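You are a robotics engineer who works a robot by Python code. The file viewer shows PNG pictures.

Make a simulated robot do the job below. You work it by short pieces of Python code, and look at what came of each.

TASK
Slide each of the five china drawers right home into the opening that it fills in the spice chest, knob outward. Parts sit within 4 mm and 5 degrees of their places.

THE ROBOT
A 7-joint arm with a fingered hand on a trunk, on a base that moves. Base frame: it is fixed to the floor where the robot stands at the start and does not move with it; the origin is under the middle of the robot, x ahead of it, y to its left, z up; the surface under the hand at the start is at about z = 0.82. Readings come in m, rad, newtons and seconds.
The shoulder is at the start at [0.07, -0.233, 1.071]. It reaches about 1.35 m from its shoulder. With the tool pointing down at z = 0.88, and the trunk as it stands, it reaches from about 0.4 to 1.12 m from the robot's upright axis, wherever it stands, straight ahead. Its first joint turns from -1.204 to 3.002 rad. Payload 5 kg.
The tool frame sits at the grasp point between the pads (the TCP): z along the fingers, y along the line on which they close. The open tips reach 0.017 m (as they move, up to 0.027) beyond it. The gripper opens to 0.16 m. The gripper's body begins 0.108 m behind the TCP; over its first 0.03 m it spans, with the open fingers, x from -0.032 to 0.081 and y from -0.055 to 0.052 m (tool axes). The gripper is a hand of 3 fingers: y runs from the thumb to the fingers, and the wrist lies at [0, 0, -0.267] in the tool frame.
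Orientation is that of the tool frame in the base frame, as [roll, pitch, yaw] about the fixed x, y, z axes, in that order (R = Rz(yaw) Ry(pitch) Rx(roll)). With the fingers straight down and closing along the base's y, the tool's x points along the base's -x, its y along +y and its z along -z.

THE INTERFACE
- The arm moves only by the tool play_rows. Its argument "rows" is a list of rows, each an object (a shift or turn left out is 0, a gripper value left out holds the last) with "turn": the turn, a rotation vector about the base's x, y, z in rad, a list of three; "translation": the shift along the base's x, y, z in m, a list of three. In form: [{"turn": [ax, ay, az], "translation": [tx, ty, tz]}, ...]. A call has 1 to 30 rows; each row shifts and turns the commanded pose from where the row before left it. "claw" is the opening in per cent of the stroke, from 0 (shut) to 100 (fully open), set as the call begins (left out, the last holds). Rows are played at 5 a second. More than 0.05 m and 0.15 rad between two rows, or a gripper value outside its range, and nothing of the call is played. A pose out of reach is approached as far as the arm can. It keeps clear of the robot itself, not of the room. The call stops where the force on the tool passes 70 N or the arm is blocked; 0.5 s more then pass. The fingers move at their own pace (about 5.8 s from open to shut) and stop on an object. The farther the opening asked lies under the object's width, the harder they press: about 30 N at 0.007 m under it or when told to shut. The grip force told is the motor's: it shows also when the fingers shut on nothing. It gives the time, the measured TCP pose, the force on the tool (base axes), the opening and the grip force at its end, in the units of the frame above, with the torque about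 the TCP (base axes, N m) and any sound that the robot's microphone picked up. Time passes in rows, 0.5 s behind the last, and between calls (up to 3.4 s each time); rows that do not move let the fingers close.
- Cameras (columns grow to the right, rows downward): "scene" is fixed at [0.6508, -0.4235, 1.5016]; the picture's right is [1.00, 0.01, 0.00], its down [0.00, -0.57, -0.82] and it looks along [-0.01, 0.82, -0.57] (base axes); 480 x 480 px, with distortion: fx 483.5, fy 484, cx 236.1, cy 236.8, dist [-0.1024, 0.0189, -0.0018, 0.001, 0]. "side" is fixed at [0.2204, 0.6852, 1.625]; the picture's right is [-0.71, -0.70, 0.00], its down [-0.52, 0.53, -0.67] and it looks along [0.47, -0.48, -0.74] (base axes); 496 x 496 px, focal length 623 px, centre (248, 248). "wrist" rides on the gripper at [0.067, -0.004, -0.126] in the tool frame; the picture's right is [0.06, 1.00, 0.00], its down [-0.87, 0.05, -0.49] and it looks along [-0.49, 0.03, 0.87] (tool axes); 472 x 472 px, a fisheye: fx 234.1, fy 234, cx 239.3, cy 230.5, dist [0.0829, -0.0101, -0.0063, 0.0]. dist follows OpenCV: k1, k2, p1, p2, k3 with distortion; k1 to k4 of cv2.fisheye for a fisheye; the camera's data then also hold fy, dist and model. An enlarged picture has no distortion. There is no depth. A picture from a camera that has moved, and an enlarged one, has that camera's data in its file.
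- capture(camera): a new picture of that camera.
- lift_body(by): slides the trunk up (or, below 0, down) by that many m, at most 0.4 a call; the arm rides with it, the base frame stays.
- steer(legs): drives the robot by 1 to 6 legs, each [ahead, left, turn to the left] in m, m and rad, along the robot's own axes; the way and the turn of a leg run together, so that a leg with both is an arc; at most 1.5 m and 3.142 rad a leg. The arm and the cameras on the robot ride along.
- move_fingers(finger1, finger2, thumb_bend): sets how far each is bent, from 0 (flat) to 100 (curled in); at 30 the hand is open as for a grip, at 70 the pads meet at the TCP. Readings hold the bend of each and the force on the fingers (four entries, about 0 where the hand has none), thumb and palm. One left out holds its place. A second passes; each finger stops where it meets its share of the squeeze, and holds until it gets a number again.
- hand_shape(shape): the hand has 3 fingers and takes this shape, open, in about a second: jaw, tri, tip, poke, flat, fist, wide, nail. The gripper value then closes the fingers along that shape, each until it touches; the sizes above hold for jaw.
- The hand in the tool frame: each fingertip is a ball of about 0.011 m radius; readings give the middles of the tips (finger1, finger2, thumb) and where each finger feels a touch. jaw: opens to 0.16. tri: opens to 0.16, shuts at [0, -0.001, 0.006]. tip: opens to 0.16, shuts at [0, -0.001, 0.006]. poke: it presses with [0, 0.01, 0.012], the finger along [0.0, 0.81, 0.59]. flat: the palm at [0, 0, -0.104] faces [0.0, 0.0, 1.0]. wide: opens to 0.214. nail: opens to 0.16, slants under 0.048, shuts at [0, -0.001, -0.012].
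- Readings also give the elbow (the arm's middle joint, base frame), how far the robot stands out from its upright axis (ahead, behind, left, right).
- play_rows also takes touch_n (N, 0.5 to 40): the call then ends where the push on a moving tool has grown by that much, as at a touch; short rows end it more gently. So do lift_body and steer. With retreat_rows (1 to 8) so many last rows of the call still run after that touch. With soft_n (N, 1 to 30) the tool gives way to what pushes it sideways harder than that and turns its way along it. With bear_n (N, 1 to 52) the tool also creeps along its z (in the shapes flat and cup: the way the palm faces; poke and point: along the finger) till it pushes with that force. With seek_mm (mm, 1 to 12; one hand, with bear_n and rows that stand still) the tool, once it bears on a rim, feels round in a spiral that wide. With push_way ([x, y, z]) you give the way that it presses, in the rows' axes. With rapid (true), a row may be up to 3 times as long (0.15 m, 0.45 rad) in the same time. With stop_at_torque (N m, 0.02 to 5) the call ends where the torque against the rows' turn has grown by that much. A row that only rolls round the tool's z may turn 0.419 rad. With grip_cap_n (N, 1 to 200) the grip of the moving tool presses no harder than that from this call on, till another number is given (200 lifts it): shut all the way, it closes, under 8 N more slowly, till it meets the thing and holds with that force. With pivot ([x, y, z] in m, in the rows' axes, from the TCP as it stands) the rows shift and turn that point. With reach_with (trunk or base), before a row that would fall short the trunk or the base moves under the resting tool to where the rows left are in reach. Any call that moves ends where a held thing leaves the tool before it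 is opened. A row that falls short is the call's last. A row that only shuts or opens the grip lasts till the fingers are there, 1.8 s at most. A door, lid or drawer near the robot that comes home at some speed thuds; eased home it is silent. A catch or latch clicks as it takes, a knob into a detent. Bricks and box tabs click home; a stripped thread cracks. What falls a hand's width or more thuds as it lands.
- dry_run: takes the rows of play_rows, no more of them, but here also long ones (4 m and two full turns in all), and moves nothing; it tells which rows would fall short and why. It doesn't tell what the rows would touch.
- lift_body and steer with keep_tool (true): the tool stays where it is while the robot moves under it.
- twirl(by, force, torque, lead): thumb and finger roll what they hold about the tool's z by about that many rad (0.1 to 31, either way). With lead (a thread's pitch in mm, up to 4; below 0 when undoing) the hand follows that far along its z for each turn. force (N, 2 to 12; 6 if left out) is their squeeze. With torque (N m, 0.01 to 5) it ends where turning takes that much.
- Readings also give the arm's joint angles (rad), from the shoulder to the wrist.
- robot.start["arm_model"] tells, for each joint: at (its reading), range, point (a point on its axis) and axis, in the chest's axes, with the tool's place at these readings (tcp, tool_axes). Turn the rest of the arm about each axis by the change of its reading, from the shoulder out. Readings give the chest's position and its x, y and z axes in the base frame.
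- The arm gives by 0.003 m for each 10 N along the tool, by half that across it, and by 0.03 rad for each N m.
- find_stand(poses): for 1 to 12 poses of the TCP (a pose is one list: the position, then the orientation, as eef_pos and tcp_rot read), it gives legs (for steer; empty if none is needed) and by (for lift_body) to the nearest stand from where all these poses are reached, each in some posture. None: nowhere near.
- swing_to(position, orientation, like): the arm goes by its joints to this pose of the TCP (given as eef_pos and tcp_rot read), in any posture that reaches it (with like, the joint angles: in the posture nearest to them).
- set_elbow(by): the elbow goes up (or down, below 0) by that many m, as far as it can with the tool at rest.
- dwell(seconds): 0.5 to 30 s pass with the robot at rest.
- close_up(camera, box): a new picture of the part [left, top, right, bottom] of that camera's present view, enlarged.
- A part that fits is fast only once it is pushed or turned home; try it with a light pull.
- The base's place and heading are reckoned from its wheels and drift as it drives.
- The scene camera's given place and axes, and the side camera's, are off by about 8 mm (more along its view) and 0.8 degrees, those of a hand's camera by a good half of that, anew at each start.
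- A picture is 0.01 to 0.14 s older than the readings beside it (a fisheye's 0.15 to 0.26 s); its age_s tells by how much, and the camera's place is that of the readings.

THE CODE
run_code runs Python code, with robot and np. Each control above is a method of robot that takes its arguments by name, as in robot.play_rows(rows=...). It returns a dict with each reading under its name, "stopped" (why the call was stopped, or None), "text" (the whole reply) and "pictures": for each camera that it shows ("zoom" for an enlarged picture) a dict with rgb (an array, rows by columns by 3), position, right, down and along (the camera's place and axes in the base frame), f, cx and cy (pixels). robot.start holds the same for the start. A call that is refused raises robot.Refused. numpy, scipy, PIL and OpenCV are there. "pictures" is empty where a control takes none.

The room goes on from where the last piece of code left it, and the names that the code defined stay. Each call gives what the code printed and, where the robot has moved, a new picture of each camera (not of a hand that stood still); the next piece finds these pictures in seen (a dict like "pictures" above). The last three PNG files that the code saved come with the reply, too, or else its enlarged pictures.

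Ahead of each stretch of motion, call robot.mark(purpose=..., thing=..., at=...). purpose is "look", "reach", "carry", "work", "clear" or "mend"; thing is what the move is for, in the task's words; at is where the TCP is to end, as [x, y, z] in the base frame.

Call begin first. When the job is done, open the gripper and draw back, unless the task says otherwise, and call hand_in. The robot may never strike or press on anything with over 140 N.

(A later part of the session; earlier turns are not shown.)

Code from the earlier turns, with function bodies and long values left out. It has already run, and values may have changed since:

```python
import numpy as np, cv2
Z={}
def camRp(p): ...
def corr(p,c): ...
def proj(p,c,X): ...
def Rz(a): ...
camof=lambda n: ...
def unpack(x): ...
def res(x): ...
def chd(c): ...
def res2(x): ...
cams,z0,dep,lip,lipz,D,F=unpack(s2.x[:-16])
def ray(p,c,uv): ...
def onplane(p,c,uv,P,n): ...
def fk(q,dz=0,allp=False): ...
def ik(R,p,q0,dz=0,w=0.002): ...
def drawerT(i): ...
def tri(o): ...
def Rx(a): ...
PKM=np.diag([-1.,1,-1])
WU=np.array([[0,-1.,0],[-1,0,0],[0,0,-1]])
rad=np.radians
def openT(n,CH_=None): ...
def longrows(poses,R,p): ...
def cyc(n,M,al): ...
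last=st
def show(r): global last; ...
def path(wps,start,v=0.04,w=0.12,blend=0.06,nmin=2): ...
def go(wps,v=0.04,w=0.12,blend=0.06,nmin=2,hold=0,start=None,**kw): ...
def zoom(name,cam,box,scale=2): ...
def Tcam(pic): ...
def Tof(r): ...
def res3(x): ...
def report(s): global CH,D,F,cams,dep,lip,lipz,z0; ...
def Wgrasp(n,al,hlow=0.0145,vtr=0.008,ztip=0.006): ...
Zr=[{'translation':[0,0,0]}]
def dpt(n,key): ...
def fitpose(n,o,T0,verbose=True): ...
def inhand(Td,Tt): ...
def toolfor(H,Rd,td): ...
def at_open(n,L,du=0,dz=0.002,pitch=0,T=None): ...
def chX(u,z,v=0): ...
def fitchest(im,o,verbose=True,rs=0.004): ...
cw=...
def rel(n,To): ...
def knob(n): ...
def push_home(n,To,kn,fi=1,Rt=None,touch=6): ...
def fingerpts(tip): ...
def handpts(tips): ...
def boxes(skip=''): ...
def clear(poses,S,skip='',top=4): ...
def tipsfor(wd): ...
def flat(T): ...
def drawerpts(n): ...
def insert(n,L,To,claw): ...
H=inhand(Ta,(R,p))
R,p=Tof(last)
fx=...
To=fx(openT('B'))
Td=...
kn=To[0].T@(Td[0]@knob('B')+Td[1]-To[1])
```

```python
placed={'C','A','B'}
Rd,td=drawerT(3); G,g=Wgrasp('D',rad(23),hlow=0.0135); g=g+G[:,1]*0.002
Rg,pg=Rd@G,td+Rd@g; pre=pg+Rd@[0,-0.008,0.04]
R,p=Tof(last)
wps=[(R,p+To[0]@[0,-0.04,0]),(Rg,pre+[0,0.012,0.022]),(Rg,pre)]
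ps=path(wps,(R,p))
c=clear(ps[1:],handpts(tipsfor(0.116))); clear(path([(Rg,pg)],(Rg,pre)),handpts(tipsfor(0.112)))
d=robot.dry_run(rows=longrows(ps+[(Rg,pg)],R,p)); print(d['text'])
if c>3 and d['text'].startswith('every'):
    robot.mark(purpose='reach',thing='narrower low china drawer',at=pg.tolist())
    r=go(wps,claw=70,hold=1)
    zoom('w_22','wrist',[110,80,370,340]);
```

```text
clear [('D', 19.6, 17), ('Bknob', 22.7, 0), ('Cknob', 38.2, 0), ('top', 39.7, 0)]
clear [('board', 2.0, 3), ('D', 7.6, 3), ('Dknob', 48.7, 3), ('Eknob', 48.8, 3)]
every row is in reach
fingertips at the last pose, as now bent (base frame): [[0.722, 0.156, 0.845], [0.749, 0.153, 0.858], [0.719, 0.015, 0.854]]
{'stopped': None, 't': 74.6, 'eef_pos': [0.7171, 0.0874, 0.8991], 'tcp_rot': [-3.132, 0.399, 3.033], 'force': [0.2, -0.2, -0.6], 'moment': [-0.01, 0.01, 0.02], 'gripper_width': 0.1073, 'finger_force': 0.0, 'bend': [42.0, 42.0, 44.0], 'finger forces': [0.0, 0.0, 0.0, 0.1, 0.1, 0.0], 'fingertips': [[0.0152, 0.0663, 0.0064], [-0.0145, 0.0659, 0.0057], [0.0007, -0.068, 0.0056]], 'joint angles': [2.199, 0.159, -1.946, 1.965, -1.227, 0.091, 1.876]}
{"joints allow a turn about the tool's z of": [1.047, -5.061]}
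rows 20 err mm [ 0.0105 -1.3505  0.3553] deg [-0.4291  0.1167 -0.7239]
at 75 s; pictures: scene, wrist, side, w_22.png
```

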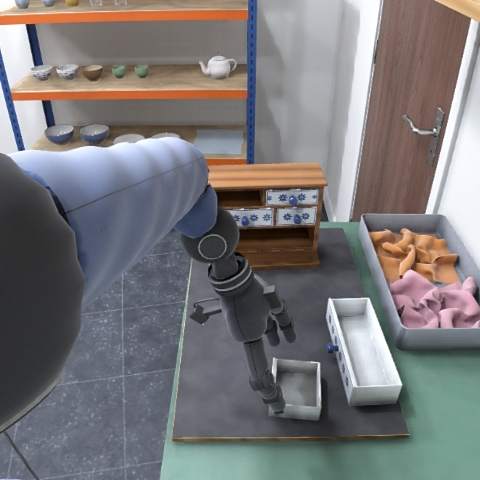

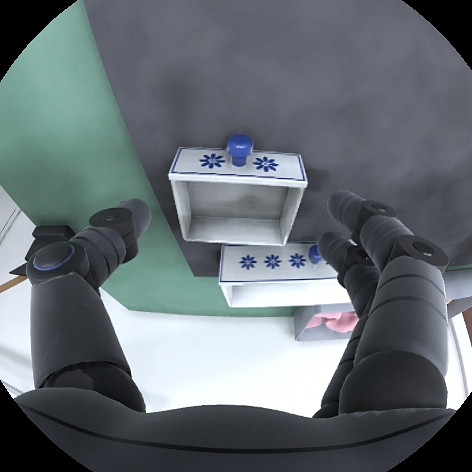

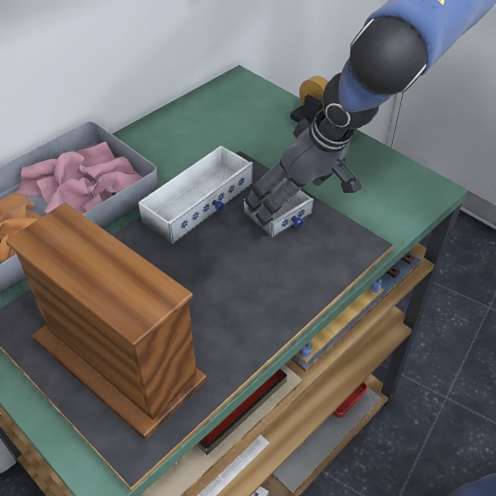

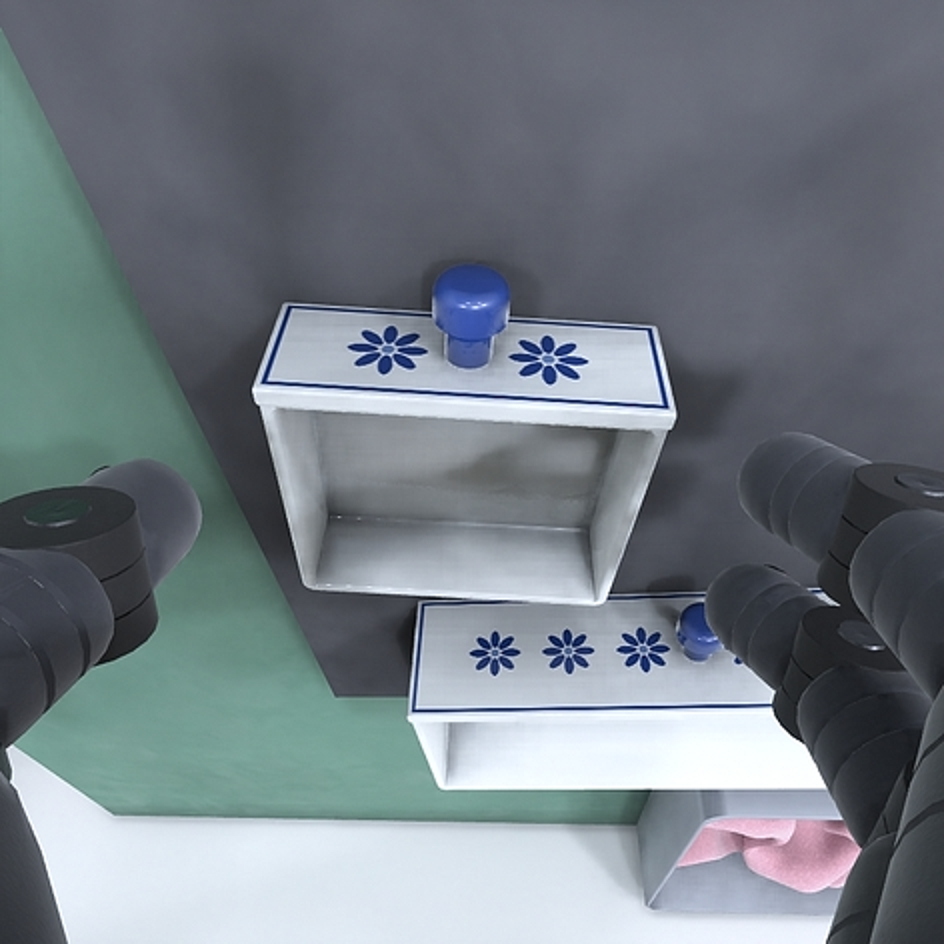

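```python
Ta=fitpose('D',{'w_22':{(1,'f','b'):(284,302),(-1,'f','b'):(657,325),(-1,'f','t'):(677,413),(1,'f','t'):(251,388),(1,'b','t'):(305,589),(-1,'b','t'):(605,605)}},drawerT(3))
Rd,td=flat(Ta); assert np.linalg.norm(td-drawerT(3)[1])<0.006
Rg,pg=Rd@G,td+Rd@g
robot.mark(purpose='reach',thing='narrower low china drawer',at=pg.tolist())
r=go([(Rg,pg)],v=0.02)
if np.linalg.norm(r['force'])<3:
    r=show(robot.play_rows(rows=Zr*2,claw=48))
    zoom('w_23','wrist',[120,110,360,350]);
```

```text
rms 0.8 d(u,v,z) mm [-0.16    0.1084  0.9507] deg [ 0.1737 -0.2546 -0.3344]
{'stopped': None, 't': 75.9, 'eef_pos': [0.726, 0.0874, 0.8597], 'tcp_rot': [-3.141, 0.398, 3.035], 'force': [-0.7, -0.5, 0.6], 'moment': [0.01, -0.03, 0.03], 'gripper_width': 0.1073, 'finger_force': 0.1, 'bend': [42.0, 42.0, 44.0], 'finger forces': [0.0, 0.0, 0.0, 0.0, 0.0, 0.1], 'fingertips': [[0.0152, 0.0663, 0.0064], [-0.0145, 0.0659, 0.0057], [0.0007, -0.068, 0.0056]], 'joint angles': [2.15, 0.152, -1.979, 1.96, -1.196, 0.033, 1.871]}
{"joints allow a turn about the tool's z of": [1.047, -5.061]}
rows 5 err mm [1.14   1.7299 0.8359] deg [0.0291 0.2217 0.1202]
{'stopped': None, 't': 77.1, 'eef_pos': [0.7257, 0.0877, 0.8595], 'tcp_rot': [3.141, 0.398, 3.035], 'force': [-0.4, -0.1, 0.1], 'moment': [0.04, -0.03, -0.01], 'gripper_width': 0.0886, 'finger_force': 30.0, 'bend': [48.0, 48.0, 48.0], 'finger forces': [13.6, 14.5, 0.0, 0.0, 28.7, 0.0], 'fingertips': [[0.0149, 0.0534, 0.0058], [-0.0151, 0.0538, 0.0055], [0.0003, -0.0577, 0.0048]], 'joint angles': [2.15, 0.152, -1.979, 1.96, -1.194, 0.033, 1.873]}
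{'mean force': [-0.27, -0.08, -0.12], 'touch': [[0.0149, 0.0463, 0.006], [-0.0153, 0.0459, 0.0057], [0.0006, -0.0474, 0.0059]], "joints allow a turn about the tool's z of": [1.047, -5.061]}
at 77 s; pictures: scene, wrist, side, w_23.png
```

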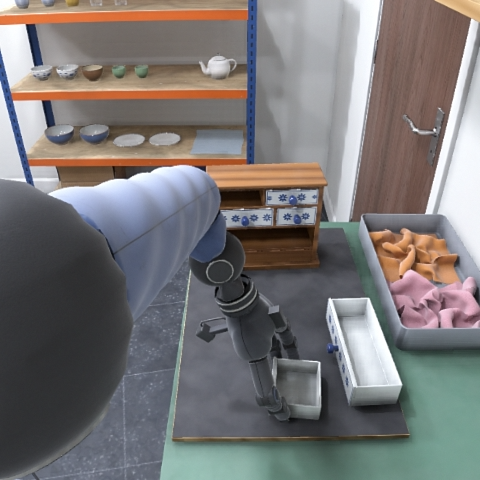

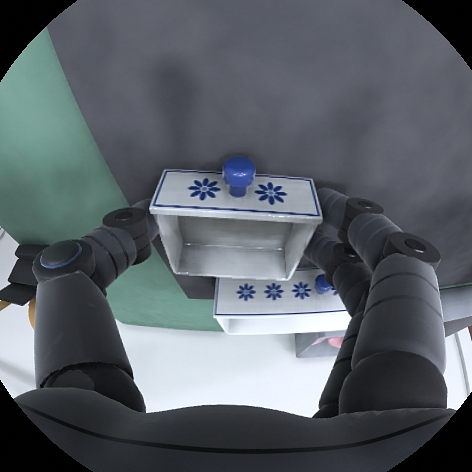

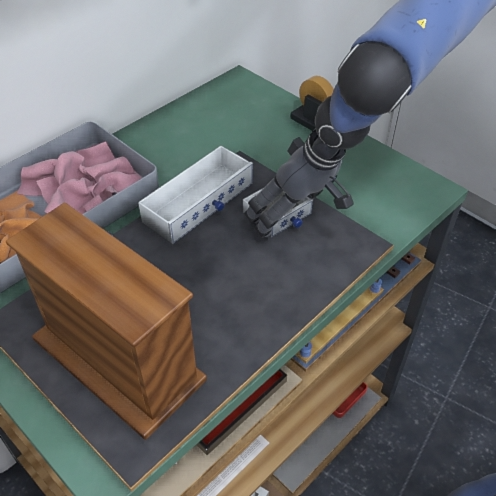

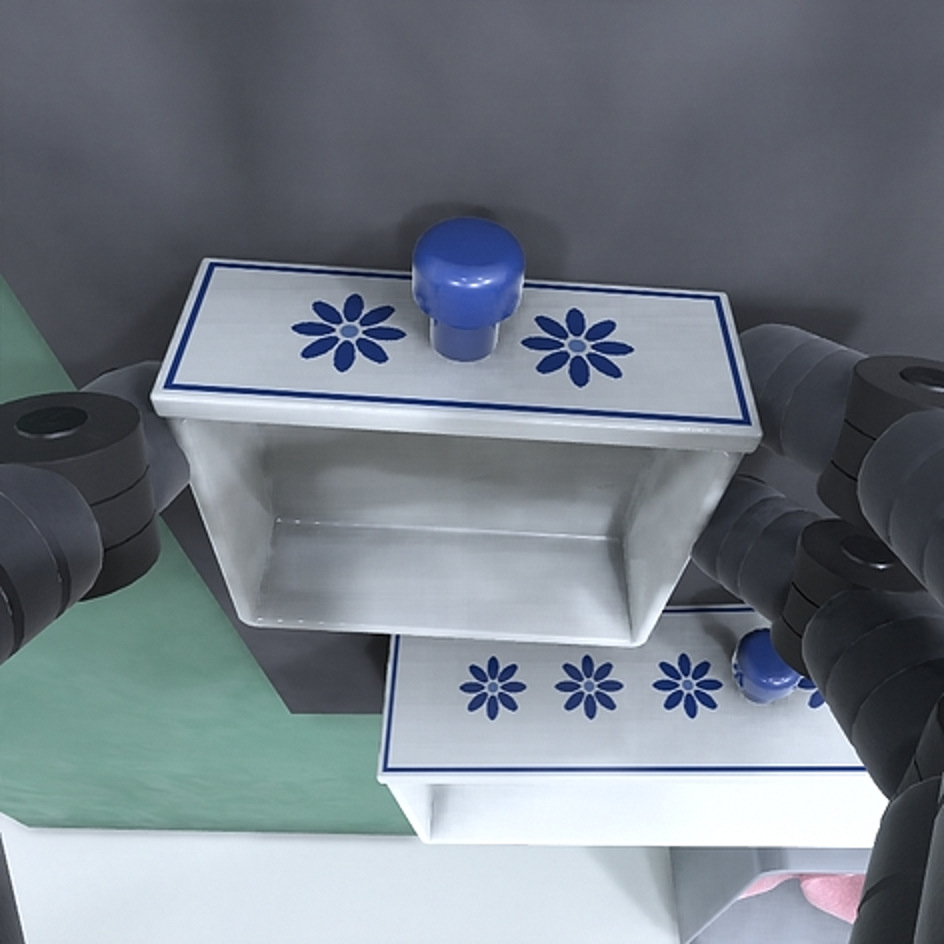

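```python
Ta=fitpose('D',{'w_23':{(1,'f','b'):(204,257),(-1,'f','b'):(727,292),(-1,'f','t'):(763,433),(1,'f','t'):(149,395),(1,'b','t'):(239,624),(-1,'b','t'):(644,647)}},(Rd,td))
R,p=Tof(last); H=inhand(Ta,(R,p)); tp=(np.array(last['fingertips'])-H[1])@H[0]; print(tp)
wps=[(R,p+[-0.002,0.003,0.045]),at_open('D',-0.055,dz=-0.022),at_open('D',-0.022),at_open('D',-0.007)]
c=clear(path(wps,(R,p),0.022,0.11,0.045),np.vstack([handpts(last['fingertips']),drawerpts('D')]),skip='D',top=6)
assert c>3 and tp[1,2]<0.029
robot.mark(purpose='carry',thing='narrower low china drawer',at=at_open('D',0.028)[1].tolist())
r=go(wps,v=0.022,w=0.11,blend=0.045,hold=1)
zoom('w_24','wrist',[120,110,360,350]);
```

```text
rms 1.37 d(u,v,z) mm [-4.1285  0.5024  0.3303] deg [ 0.0704 -0.0457 -0.3381]
[[-0.0534  0.0078  0.0141]
 [-0.054   0.0354  0.026 ]
 [ 0.0576  0.0218  0.0204]]
clear [('chest', 5.3, 22), ('top', 6.8, 22), ('board', 8.2, 0), ('B', 11.1, 22), ('A', 12.8, 22), ('Aknob', 17.0, 20)]
{'stopped': None, 't': 82.3, 'eef_pos': [0.6528, 0.3522, 1.0204], 'tcp_rot': [3.139, 0.401, -1.501], 'force': [-0.7, -0.3, -1.6], 'moment': [-0.01, -0.02, 0.0], 'gripper_width': 0.0885, 'finger_force': 30.3, 'bend': [48.0, 48.0, 48.0], 'finger forces': [14.0, 15.0, 0.1, 0.0, 29.0, 0.0], 'fingertips': [[0.0149, 0.0534, 0.0058], [-0.0151, 0.0538, 0.0055], [0.0003, -0.0577, 0.0048]], 'joint angles': [2.227, 0.021, -1.829, 1.625, -0.799, 0.593, 0.255]}
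{'touch': [[0.0147, 0.0456, 0.006], [-0.0143, 0.0466, 0.0057], [0.0003, -0.0478, 0.0054]], "joints allow a turn about the tool's z of": [2.967, -3.665]}
rows 24 err mm [-0.5304 -2.2493  0.8083] deg [ 0.1045  0.0766 -0.3459]
at 82 s; pictures: scene, wrist, side, w_24.png
```

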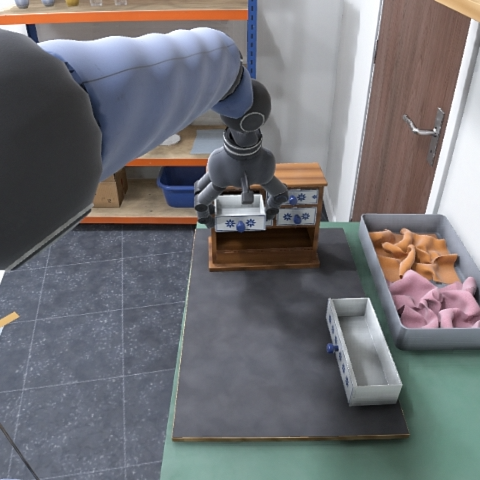

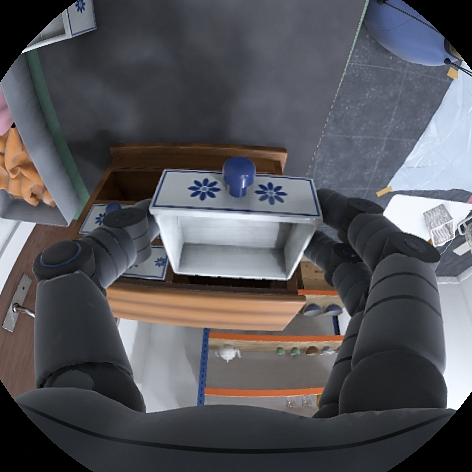

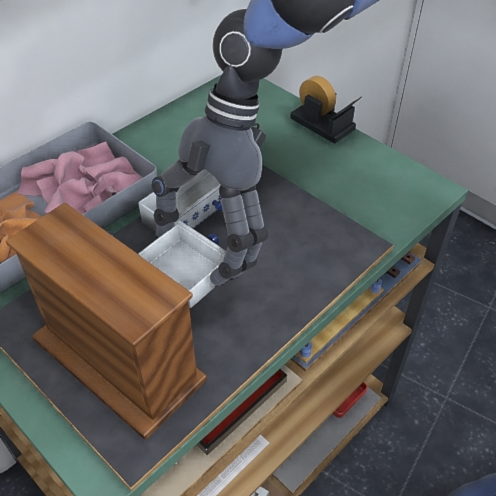

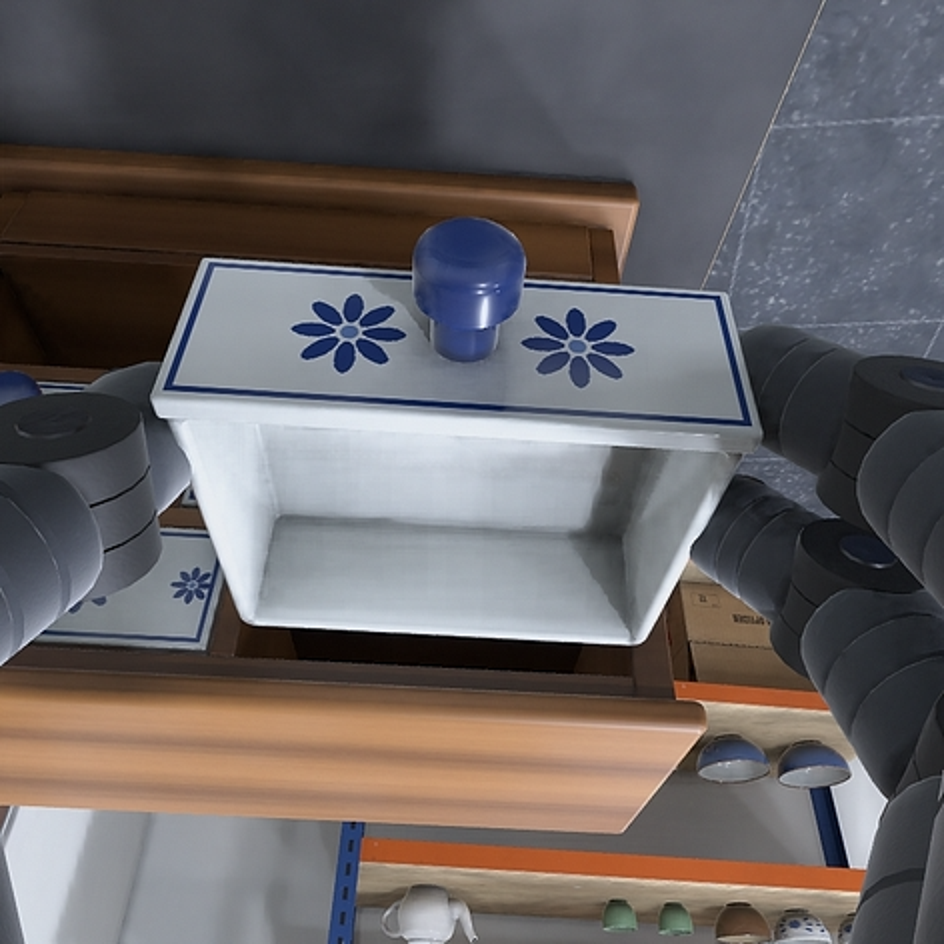

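```python
cw['w_24']=[('t2','z6',209,655),('t1','z6',232,657),('0','z6',634,678),('0','zp',589,228),('-w','zp',612,230),('W','zp',29,193)]
fx=fitchest('w_24',cw['w_24']); To=fx(openT('D')); rel('D',To)
assert np.linalg.norm(To[1]-openT('D')[1])<0.005
r=insert('D',0.0275,To,66)
zoom('w_25','wrist',[120,110,360,350]);
```

```text
w_24 rms 0.82 d mm [1.4904 0.0468 2.4014] deg [ 0.0408 -0.1044 -0.0843]
angles pitch/roll/yaw [ 0.0758  0.1761 -0.2618]
(-1, 'b', 'b') [-48.5895  -8.8867   0.7085]
(1, 'b', 'b') [45.1351 -9.3148  0.4202]
(-1, 'b', 't') [-48.4918  -8.9291  32.5224]
(1, 'b', 't') [45.2327 -9.3571 32.2341]
(0, 'f', 'b') [ -2.0915 -88.7994   0.4594]
tips [[-55.412  -80.7684  14.7665]
 [-55.8436 -53.2291  26.6682]
 [ 55.6758 -67.2941  20.7095]]
{'stopped': None, 't': 84.8, 'eef_pos': [0.6502, 0.388, 1.0212], 'tcp_rot': [3.138, 0.4, -1.492], 'force': [-0.3, 0.2, -1.6], 'moment': [-0.03, 0.02, 0.01], 'gripper_width': 0.0885, 'finger_force': 30.4, 'bend': [48.0, 48.0, 48.0], 'finger forces': [14.0, 15.0, 0.0, 0.1, 28.9, 0.1], 'fingertips': [[0.0149, 0.0534, 0.0058], [-0.0151, 0.0538, 0.0055], [0.0003, -0.0577, 0.0048]], 'joint angles': [2.229, -0.045, -1.831, 1.559, -0.791, 0.614, 0.258]}
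{'touch': [[0.0147, 0.0467, 0.0059], [-0.014, 0.0455, 0.0066], [-0.0012, -0.0482, 0.0046]], "joints allow a turn about the tool's z of": [2.967, -3.142]}
rows 10 err mm [ 0.4852  1.1551 -0.5015] deg [0.1434 0.1129 0.1556]
angles pitch/roll/yaw [0.151  0.103  0.1553]
(-1, 'b', 'b') [-46.5084  28.5578   1.2391]
(1, 'b', 'b') [47.2171 28.812   1.0709]
(-1, 'b', 't') [-46.451  28.474  33.053]
(1, 'b', 't') [47.2744 28.7282 32.8849]
(0, 'f', 'b') [  0.5701 -51.0141   0.9447]
tips [[-52.8256 -43.3902  15.1937]
 [-53.4728 -15.8706  27.131 ]
 [ 58.1535 -29.116   21.2975]]
{'stopped': None, 't': 86.0, 'eef_pos': [0.6503, 0.3878, 1.0213], 'tcp_rot': [3.139, 0.401, -1.492], 'force': [-0.4, 1.1, 0.7], 'moment': [0.0, -0.04, -0.03], 'gripper_width': 0.1029, 'finger_force': 0.1, 'bend': [44.0, 44.0, 45.0], 'finger forces': [0.0, 0.0, 0.0, 0.0, 0.0, 0.0], 'fingertips': [[0.0144, 0.0623, 0.0066], [-0.0148, 0.0627, 0.0061], [0.0004, -0.0645, 0.0049]], 'joint angles': [2.227, -0.044, -1.831, 1.559, -0.789, 0.613, 0.258]}
{'mean force': [0.21, 0.26, -0.91], "joints allow a turn about the tool's z of": [2.967, -3.142]}
at 86 s; pictures: scene, wrist, side, w_25.png
```

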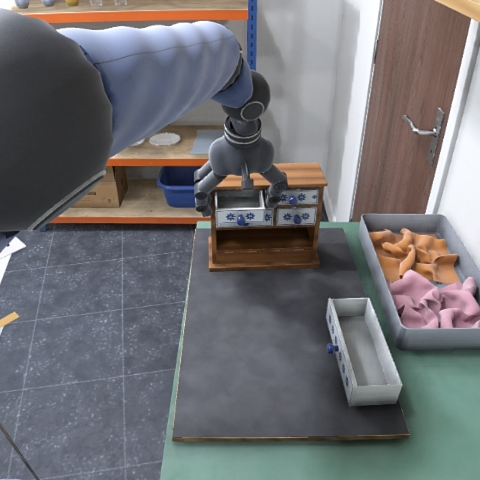

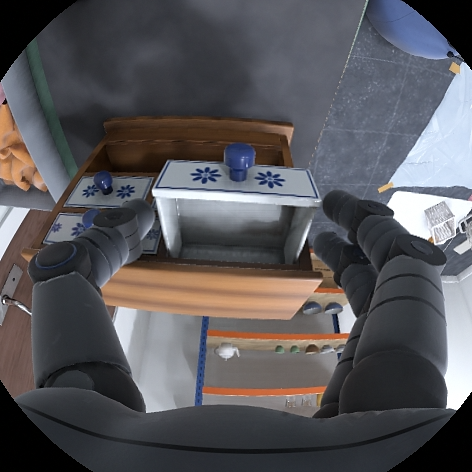

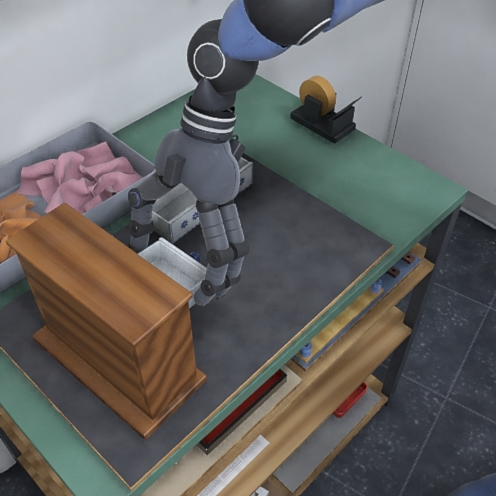

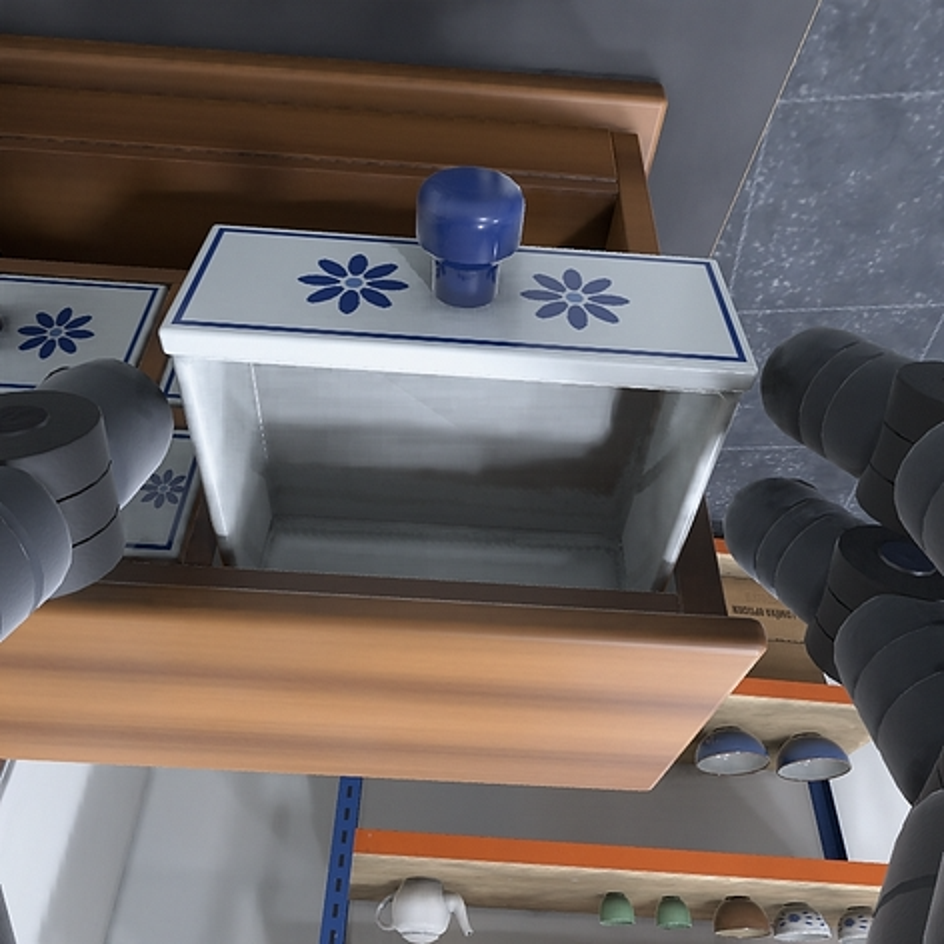

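```python
R,p=Tof(last)
fx=fitchest('w_25',[('t2','z6',181,565),('t1','z6',209,567),('0','z6',680,595),('0','zp',611,131),('-w','zp',637,134),('0','z1',617,193)]); To=fx(openT('D'))
Td=fitpose('D',{'w_25':{(1,'f','b'):(214,223),(-1,'f','b'):(715,259),(-1,'f','t'):(757,365),(1,'f','t'):(158,326)}},(R@H[0],p+R@H[1]))
kn=To[0].T@(Td[0]@knob('D')+Td[1]-To[1]); print(kn)
assert np.linalg.norm(kn-[0,-0.072,0.009])<0.005
r=push_home('D',To,kn)
zoom('w_26','wrist',[170,110,410,350]); zoom('d_E','side',[180,165,262,247])
```

```text
w_25 rms 0.9 d mm [2.374  0.2641 0.6534] deg [-0.0071 -0.2097 -0.1177]
rms 0.37 d(u,v,z) mm [  0.4401   0.3288 -10.3404] deg [ 7.7126  0.0614 -0.0189]
[ 0.0004 -0.0729  0.0063]
{'stopped': None, 't': 88.1, 'eef_pos': [0.7197, 0.3184, 0.9987], 'tcp_rot': [3.137, 0.401, -1.492], 'force': [0.0, -0.1, 0.3], 'moment': [-0.01, 0.02, 0.04], 'gripper_width': 0.1029, 'finger_force': 0.1, 'bend': [44.0, 44.0, 45.0], 'finger forces': [0.0, 0.1, 0.0, 0.0, 0.0, 0.0], 'fingertips': [[0.0145, 0.0627, 0.0059], [-0.0148, 0.0627, 0.0061], [0.0004, -0.0645, 0.0049]], 'joint angles': [2.194, 0.042, -1.913, 1.543, -0.78, 0.637, 0.134]}
{"joints allow a turn about the tool's z of": [3.142, -3.665]}
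rows 8 err mm [-0.4952 -2.7267 -0.6066] deg [-0.0243  0.1405  0.1164]
{'stopped': "stopped in row 17: the force on the tool changed by as much as was asked; the commanded pose now lies on the row's line, as far along as the tool got", 't': 92.0, 'eef_pos': [0.7152, 0.3834, 1.0099], 'tcp_rot': [-3.141, 0.399, -1.482], 'force': [-0.4, -3.0, -0.3], 'moment': [-0.02, 0.08, 0.17], 'gripper_width': 0.1071, 'finger_force': 0.1, 'bend': [44.0, 43.0, 43.0], 'finger forces': [0.0, 2.2, 0.0, 0.0, 0.1, 0.1], 'fingertips': [[0.0145, 0.0627, 0.0059], [-0.0142, 0.0645, 0.007], [0.0004, -0.0645, 0.0049]], 'joint angles': [2.199, -0.068, -1.901, 1.428, -0.784, 0.672, 0.148]}
{'touch': [None, [-0.0223, 0.0644, 0.0108], None], "joints allow a turn about the tool's z of": [3.142, -2.793], 'stopped in row 17': "the force on the tool changed by as much as was asked; the commanded pose now lies on the row's line, as far along as the tool got"}
rows 17 err mm [ 0.3492 -1.7618  0.7495] deg [-0.0951 -0.0592  0.4772]
tip [-0.0017 -0.0277  0.017 ]
at 92 s; pictures: scene, wrist, side, w_26.png, d_E.png
```

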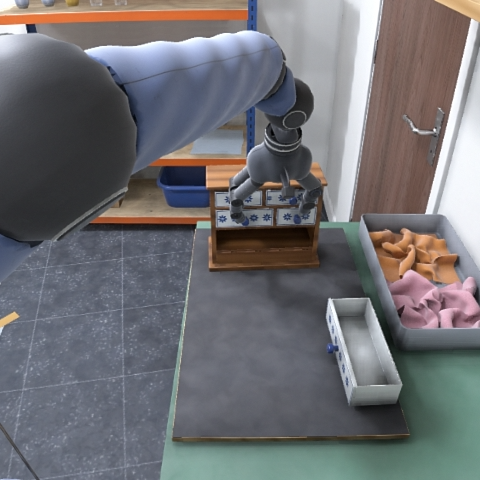

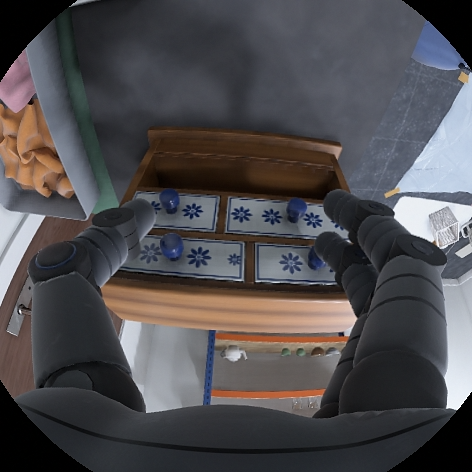

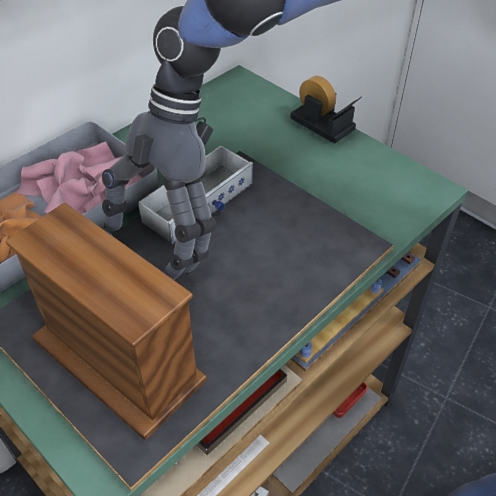

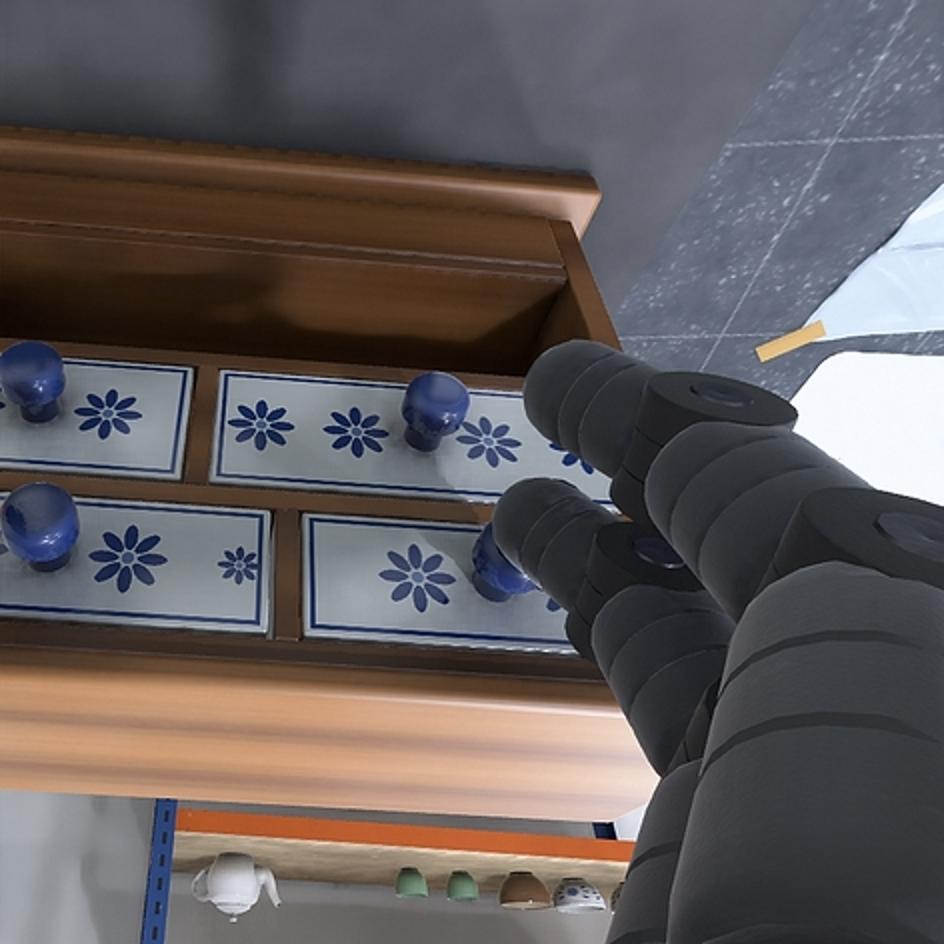

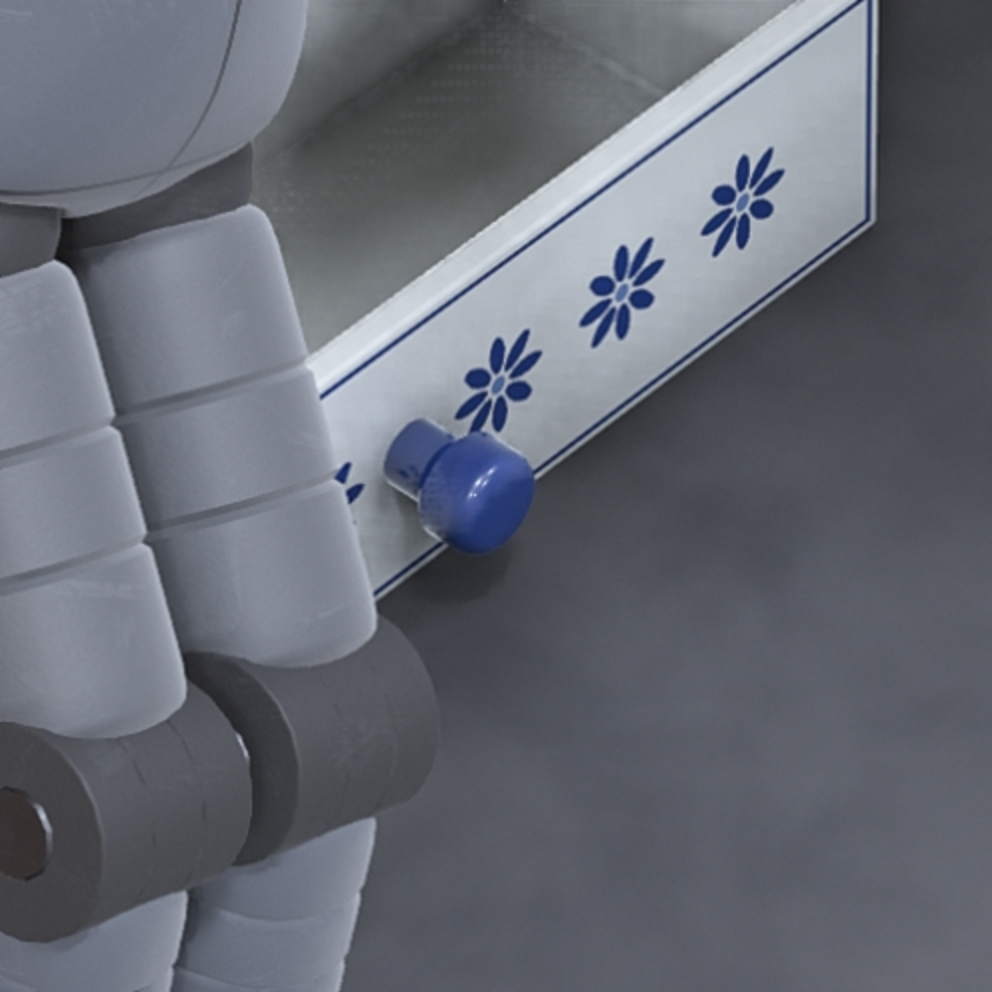

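```python
placed={'C','A','B','D'}
Rd,td=drawerT(4); al=rad(16); G=Rx(al)@PKM
g=np.array([0,-0.0061,0.0303])-G@[0,-0.001,0.0055]
Rg,pg=Rd@G,td+Rd@g; pre=pg+[0,0,0.04]
R,p=Tof(last)
Rm=Rz(rad(-41))@Rz(rad(-45))@Rx(rad(10))@WU
pb=p+To[0]@[0,-0.055,0]; pa=pre+[0,0.008,0.025]
wps=[(R,pb),(Rm,(pb+pa)/2+[0,0,0.01]),(Rg,pa),(Rg,pre)]
ps=path(wps,(R,p),0.04,0.14,0.035); print(len(ps))
c=clear(ps[1:14],handpts(tipsfor(0.107))); c2=clear(ps[13:],handpts(tipsfor(0.046))); 
d=robot.dry_run(rows=longrows(ps+[(Rg,pg)],R,p)); print(d['text'])
print([np.round(np.linalg.norm(r_['turn']),3) for r_ in longrows(ps,R,p)])
print((np.array(tipsfor(0.028))@G.T+g))
```

```text
27
clear [('Dknob', 27.7, 0), ('top', 43.2, 0), ('Aknob', 43.9, 0), ('Bknob', 44.7, 0)]
clear [('E', 18.1, 13), ('Eknob', 21.9, 13), ('board', 49.9, 13), ('bin', 70.3, 13)]
every row is in reach
fingertips at the last pose, as now bent (base frame): [[0.882, 0.18, 0.879], [0.884, 0.15, 0.878], [0.759, 0.159, 0.845]]
[np.float64(0.006), np.float64(0.021), np.float64(0.077), np.float64(0.123), np.float64(0.138), np.float64(0.139), np.float64(0.139), np.float64(0.139), np.float64(0.139), np.float64(0.139), np.float64(0.139), np.float64(0.139), np.float64(0.138), np.float64(0.137), np.float64(0.137), np.float64(0.139), np.float64(0.139), np.float64(0.139), np.float64(0.139), np.float64(0.139), np.float64(0.139), np.float64(0.139), np.float64(0.139), np.float64(0.136), np.float64(0.115), np.float64(0.053), np.float64(0.021)]
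[[-0.015   0.019   0.037 ]
 [ 0.015   0.019   0.037 ]
 [ 0.     -0.0303  0.0239]]
at 92 s; pictures: scene, wrist, side
```

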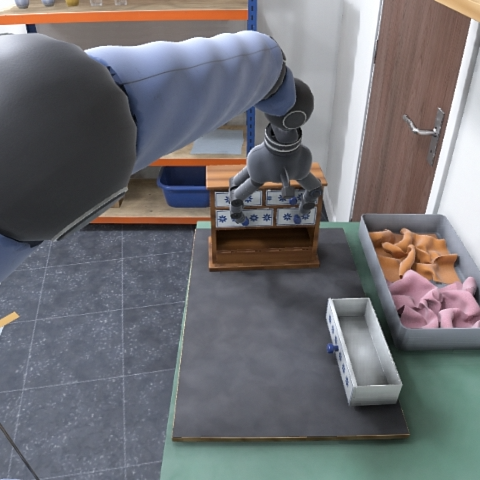

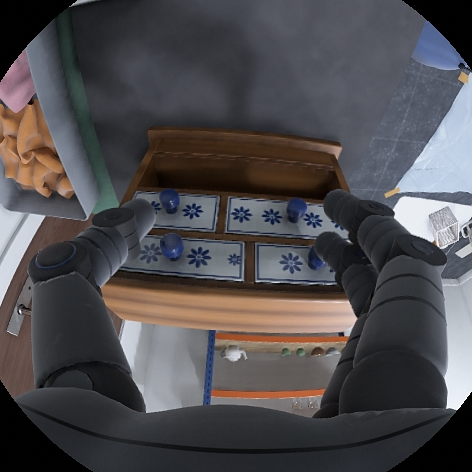

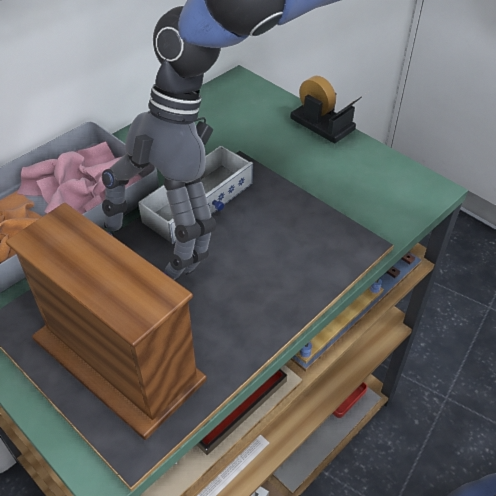

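```python
robot.mark(purpose='reach',thing='long china drawer',at=pg.tolist())
r=go(wps,w=0.14,blend=0.035,claw=29,hold=1)
zoom('w_27','wrist',[130,60,350,280]); zoom('s_27','scene',[295,285,405,395]); zoom('d_27','side',[150,135,260,245])
```

```text
{'stopped': None, 't': 97.7, 'eef_pos': [0.8177, 0.1626, 0.9079], 'tcp_rot': [2.869, -0.005, 1.617], 'force': [0.8, -0.1, -0.3], 'moment': [-0.02, -0.01, 0.01], 'gripper_width': 0.046, 'finger_force': 0.0, 'bend': [59.0, 59.0, 59.0], 'finger forces': [0.1, 0.1, 0.1, 0.1, 0.0, 0.0], 'fingertips': [[0.015, 0.0333, 0.0061], [-0.0144, 0.0324, 0.0061], [0.0004, -0.0354, 0.0052]], 'joint angles': [2.075, 0.073, -1.892, 1.56, -1.251, 0.232, 3.019]}
{"joints allow a turn about the tool's z of": [0.0, -6.283]}
rows 28 err mm [-3.188  -0.8444 -1.3159] deg [ 0.4516  0.4645 -0.3418]
at 98 s; pictures: scene, wrist, side, w_27.png, s_27.png, d_27.png
```

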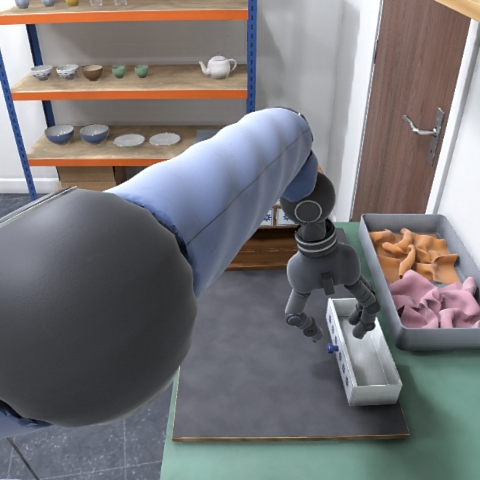

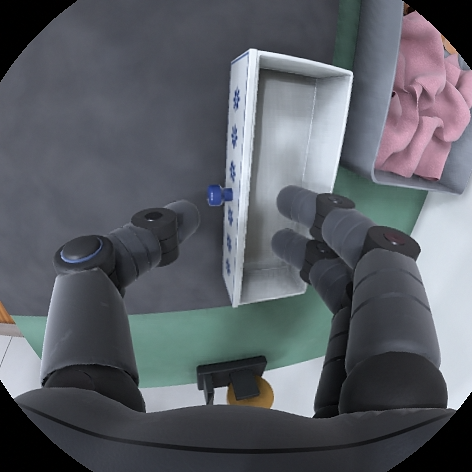

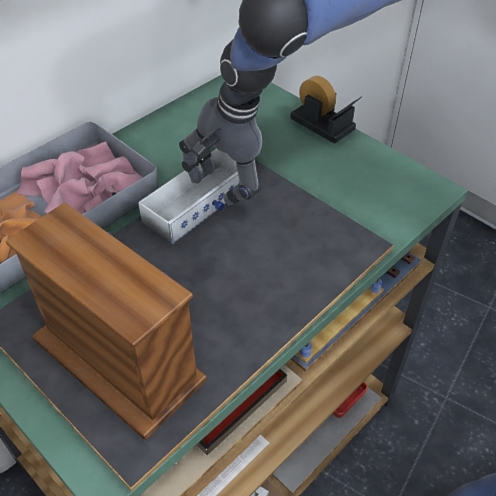

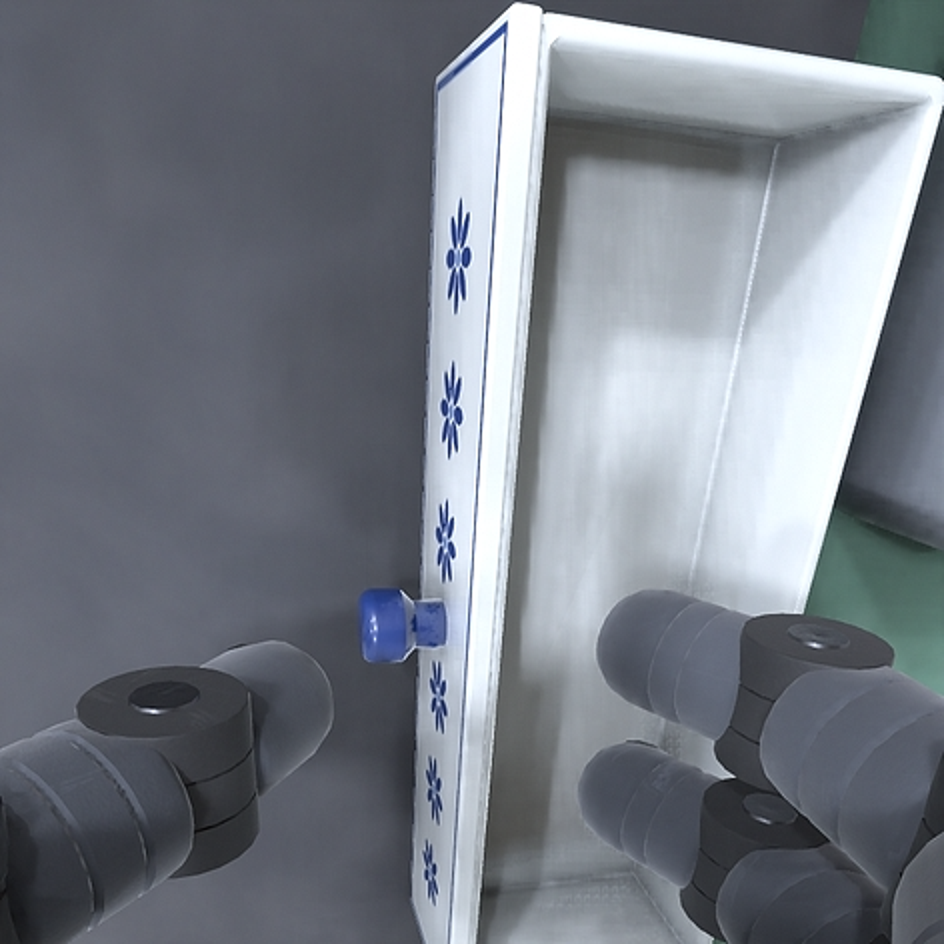

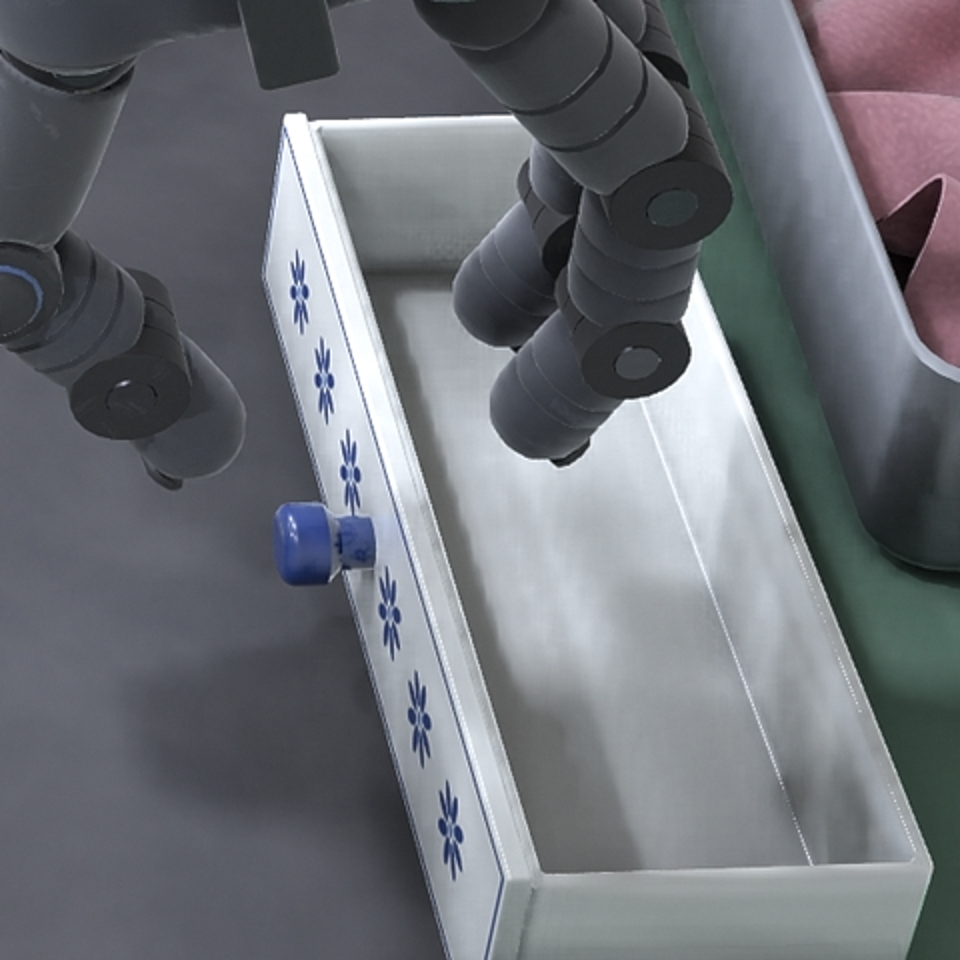

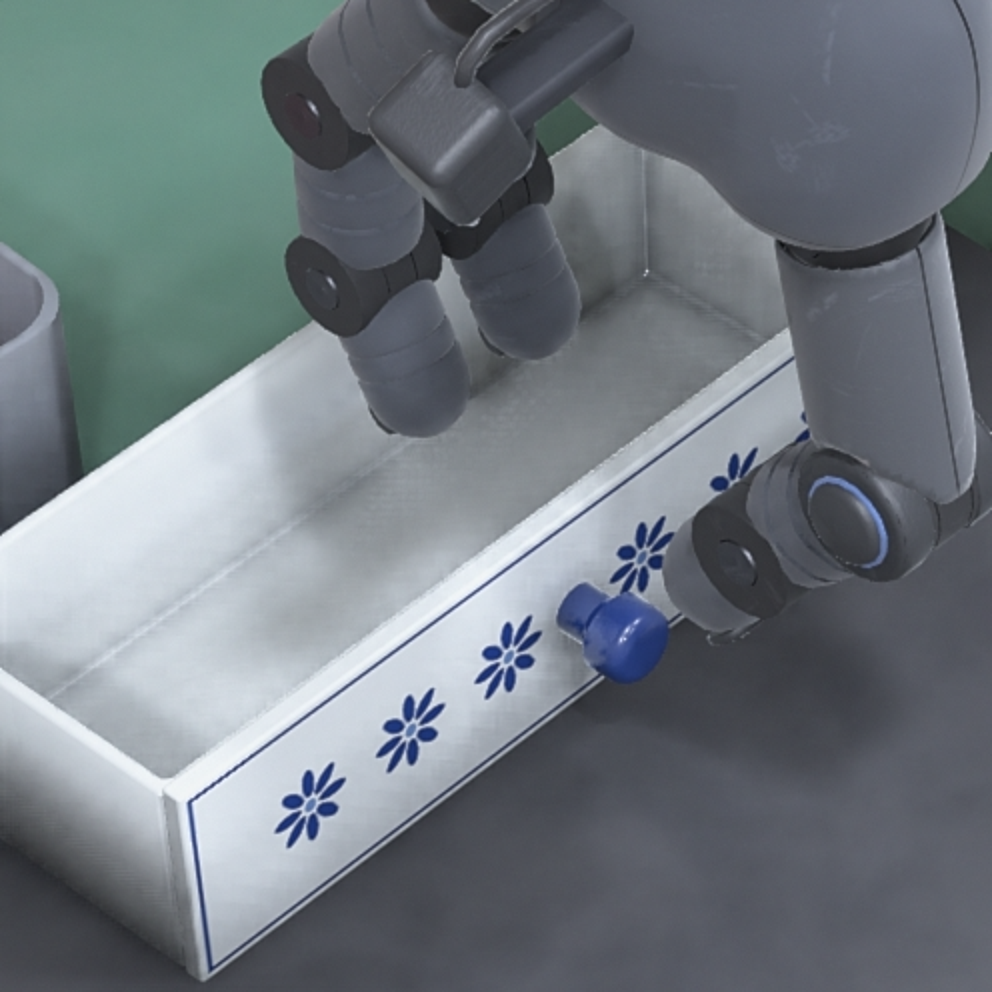

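```python
Rd,td=drawerT(4); R,p=Tof(last)
loc=lambda X:Rd.T@(X-td)
for nm,a,b in [('thumb',(197,432),(717,578)),('f1',(499,301),(419,385)),('f2',(537,413),(530,309)),('knob',(304,543),(626,638)),('fl1',(299,291),(310,805)),('fl2',(324,380),(411,730)),('fl3',(350,473),(509,657)),('fl4',(389,613),(642,558))]:
    print(nm,loc(tri([('s_27',a),('d_27',b)])))
print('reading',np.array([loc(R@np.array(t)+p) for t in last['fingertips']]))
for uv in [(299,291),(324,380),(350,473),(389,613),(419,720),(451,831)]: print(loc(onplane(Z['s_27'],cams[0],np.array(uv)/2,td+[0,0,0.025],np.array([0,0,1.]))))
for nm,uv,x in [('f2 pip',(673,207),-0.0305),('f2 dip',(638,362),-0.029),('th 2',(134,397),-0.014)]:
    X=onplane(Z['s_27'],cams[0],np.array(uv)/2,p+R[:,0]*x,R[:,0]); print(nm,R.T@(X-p))
for nm,uv,x in [('f1 pip',(304,116),0.0305),('f1 dip',(321,289),0.029)]:
    X=onplane(Z['d_27'],cams[1],np.array(uv)/2,p+R[:,0]*x,R[:,0]); print(nm,R.T@(X-p))
```

```text
thumb [-0.0008 -0.0396  0.058 ]
f1 [-0.0153  0.0237  0.0785]
f2 [0.0153 0.0239 0.0779]
knob [-0.0002 -0.0139  0.0249]
fl1 [-0.0738 -0.0001  0.0248]
fl2 [-0.0465 -0.0002  0.0247]
fl3 [-0.0193 -0.0002  0.0247]
fl4 [ 0.0189 -0.0002  0.0245]
reading [[-0.0141  0.0239  0.0777]
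 [ 0.0153  0.0229  0.0772]
 [-0.     -0.0426  0.06  ]]
[-0.0734 -0.0003  0.025 ]
[-0.0461 -0.0004  0.025 ]
[-0.019  -0.0004  0.025 ]
[ 0.0194 -0.0005  0.025 ]
[ 0.0469 -0.0005  0.025 ]
[ 0.0739 -0.0004  0.025 ]
f2 pip [-0.0305  0.0629 -0.0593]
f2 dip [-0.029   0.0522 -0.0186]
th 2 [-0.014  -0.0428 -0.0225]
f1 pip [ 0.0305  0.0617 -0.0574]
f1 dip [ 0.029   0.0515 -0.0162]
at 98 s; pictures: none, as the robot has not moved
```

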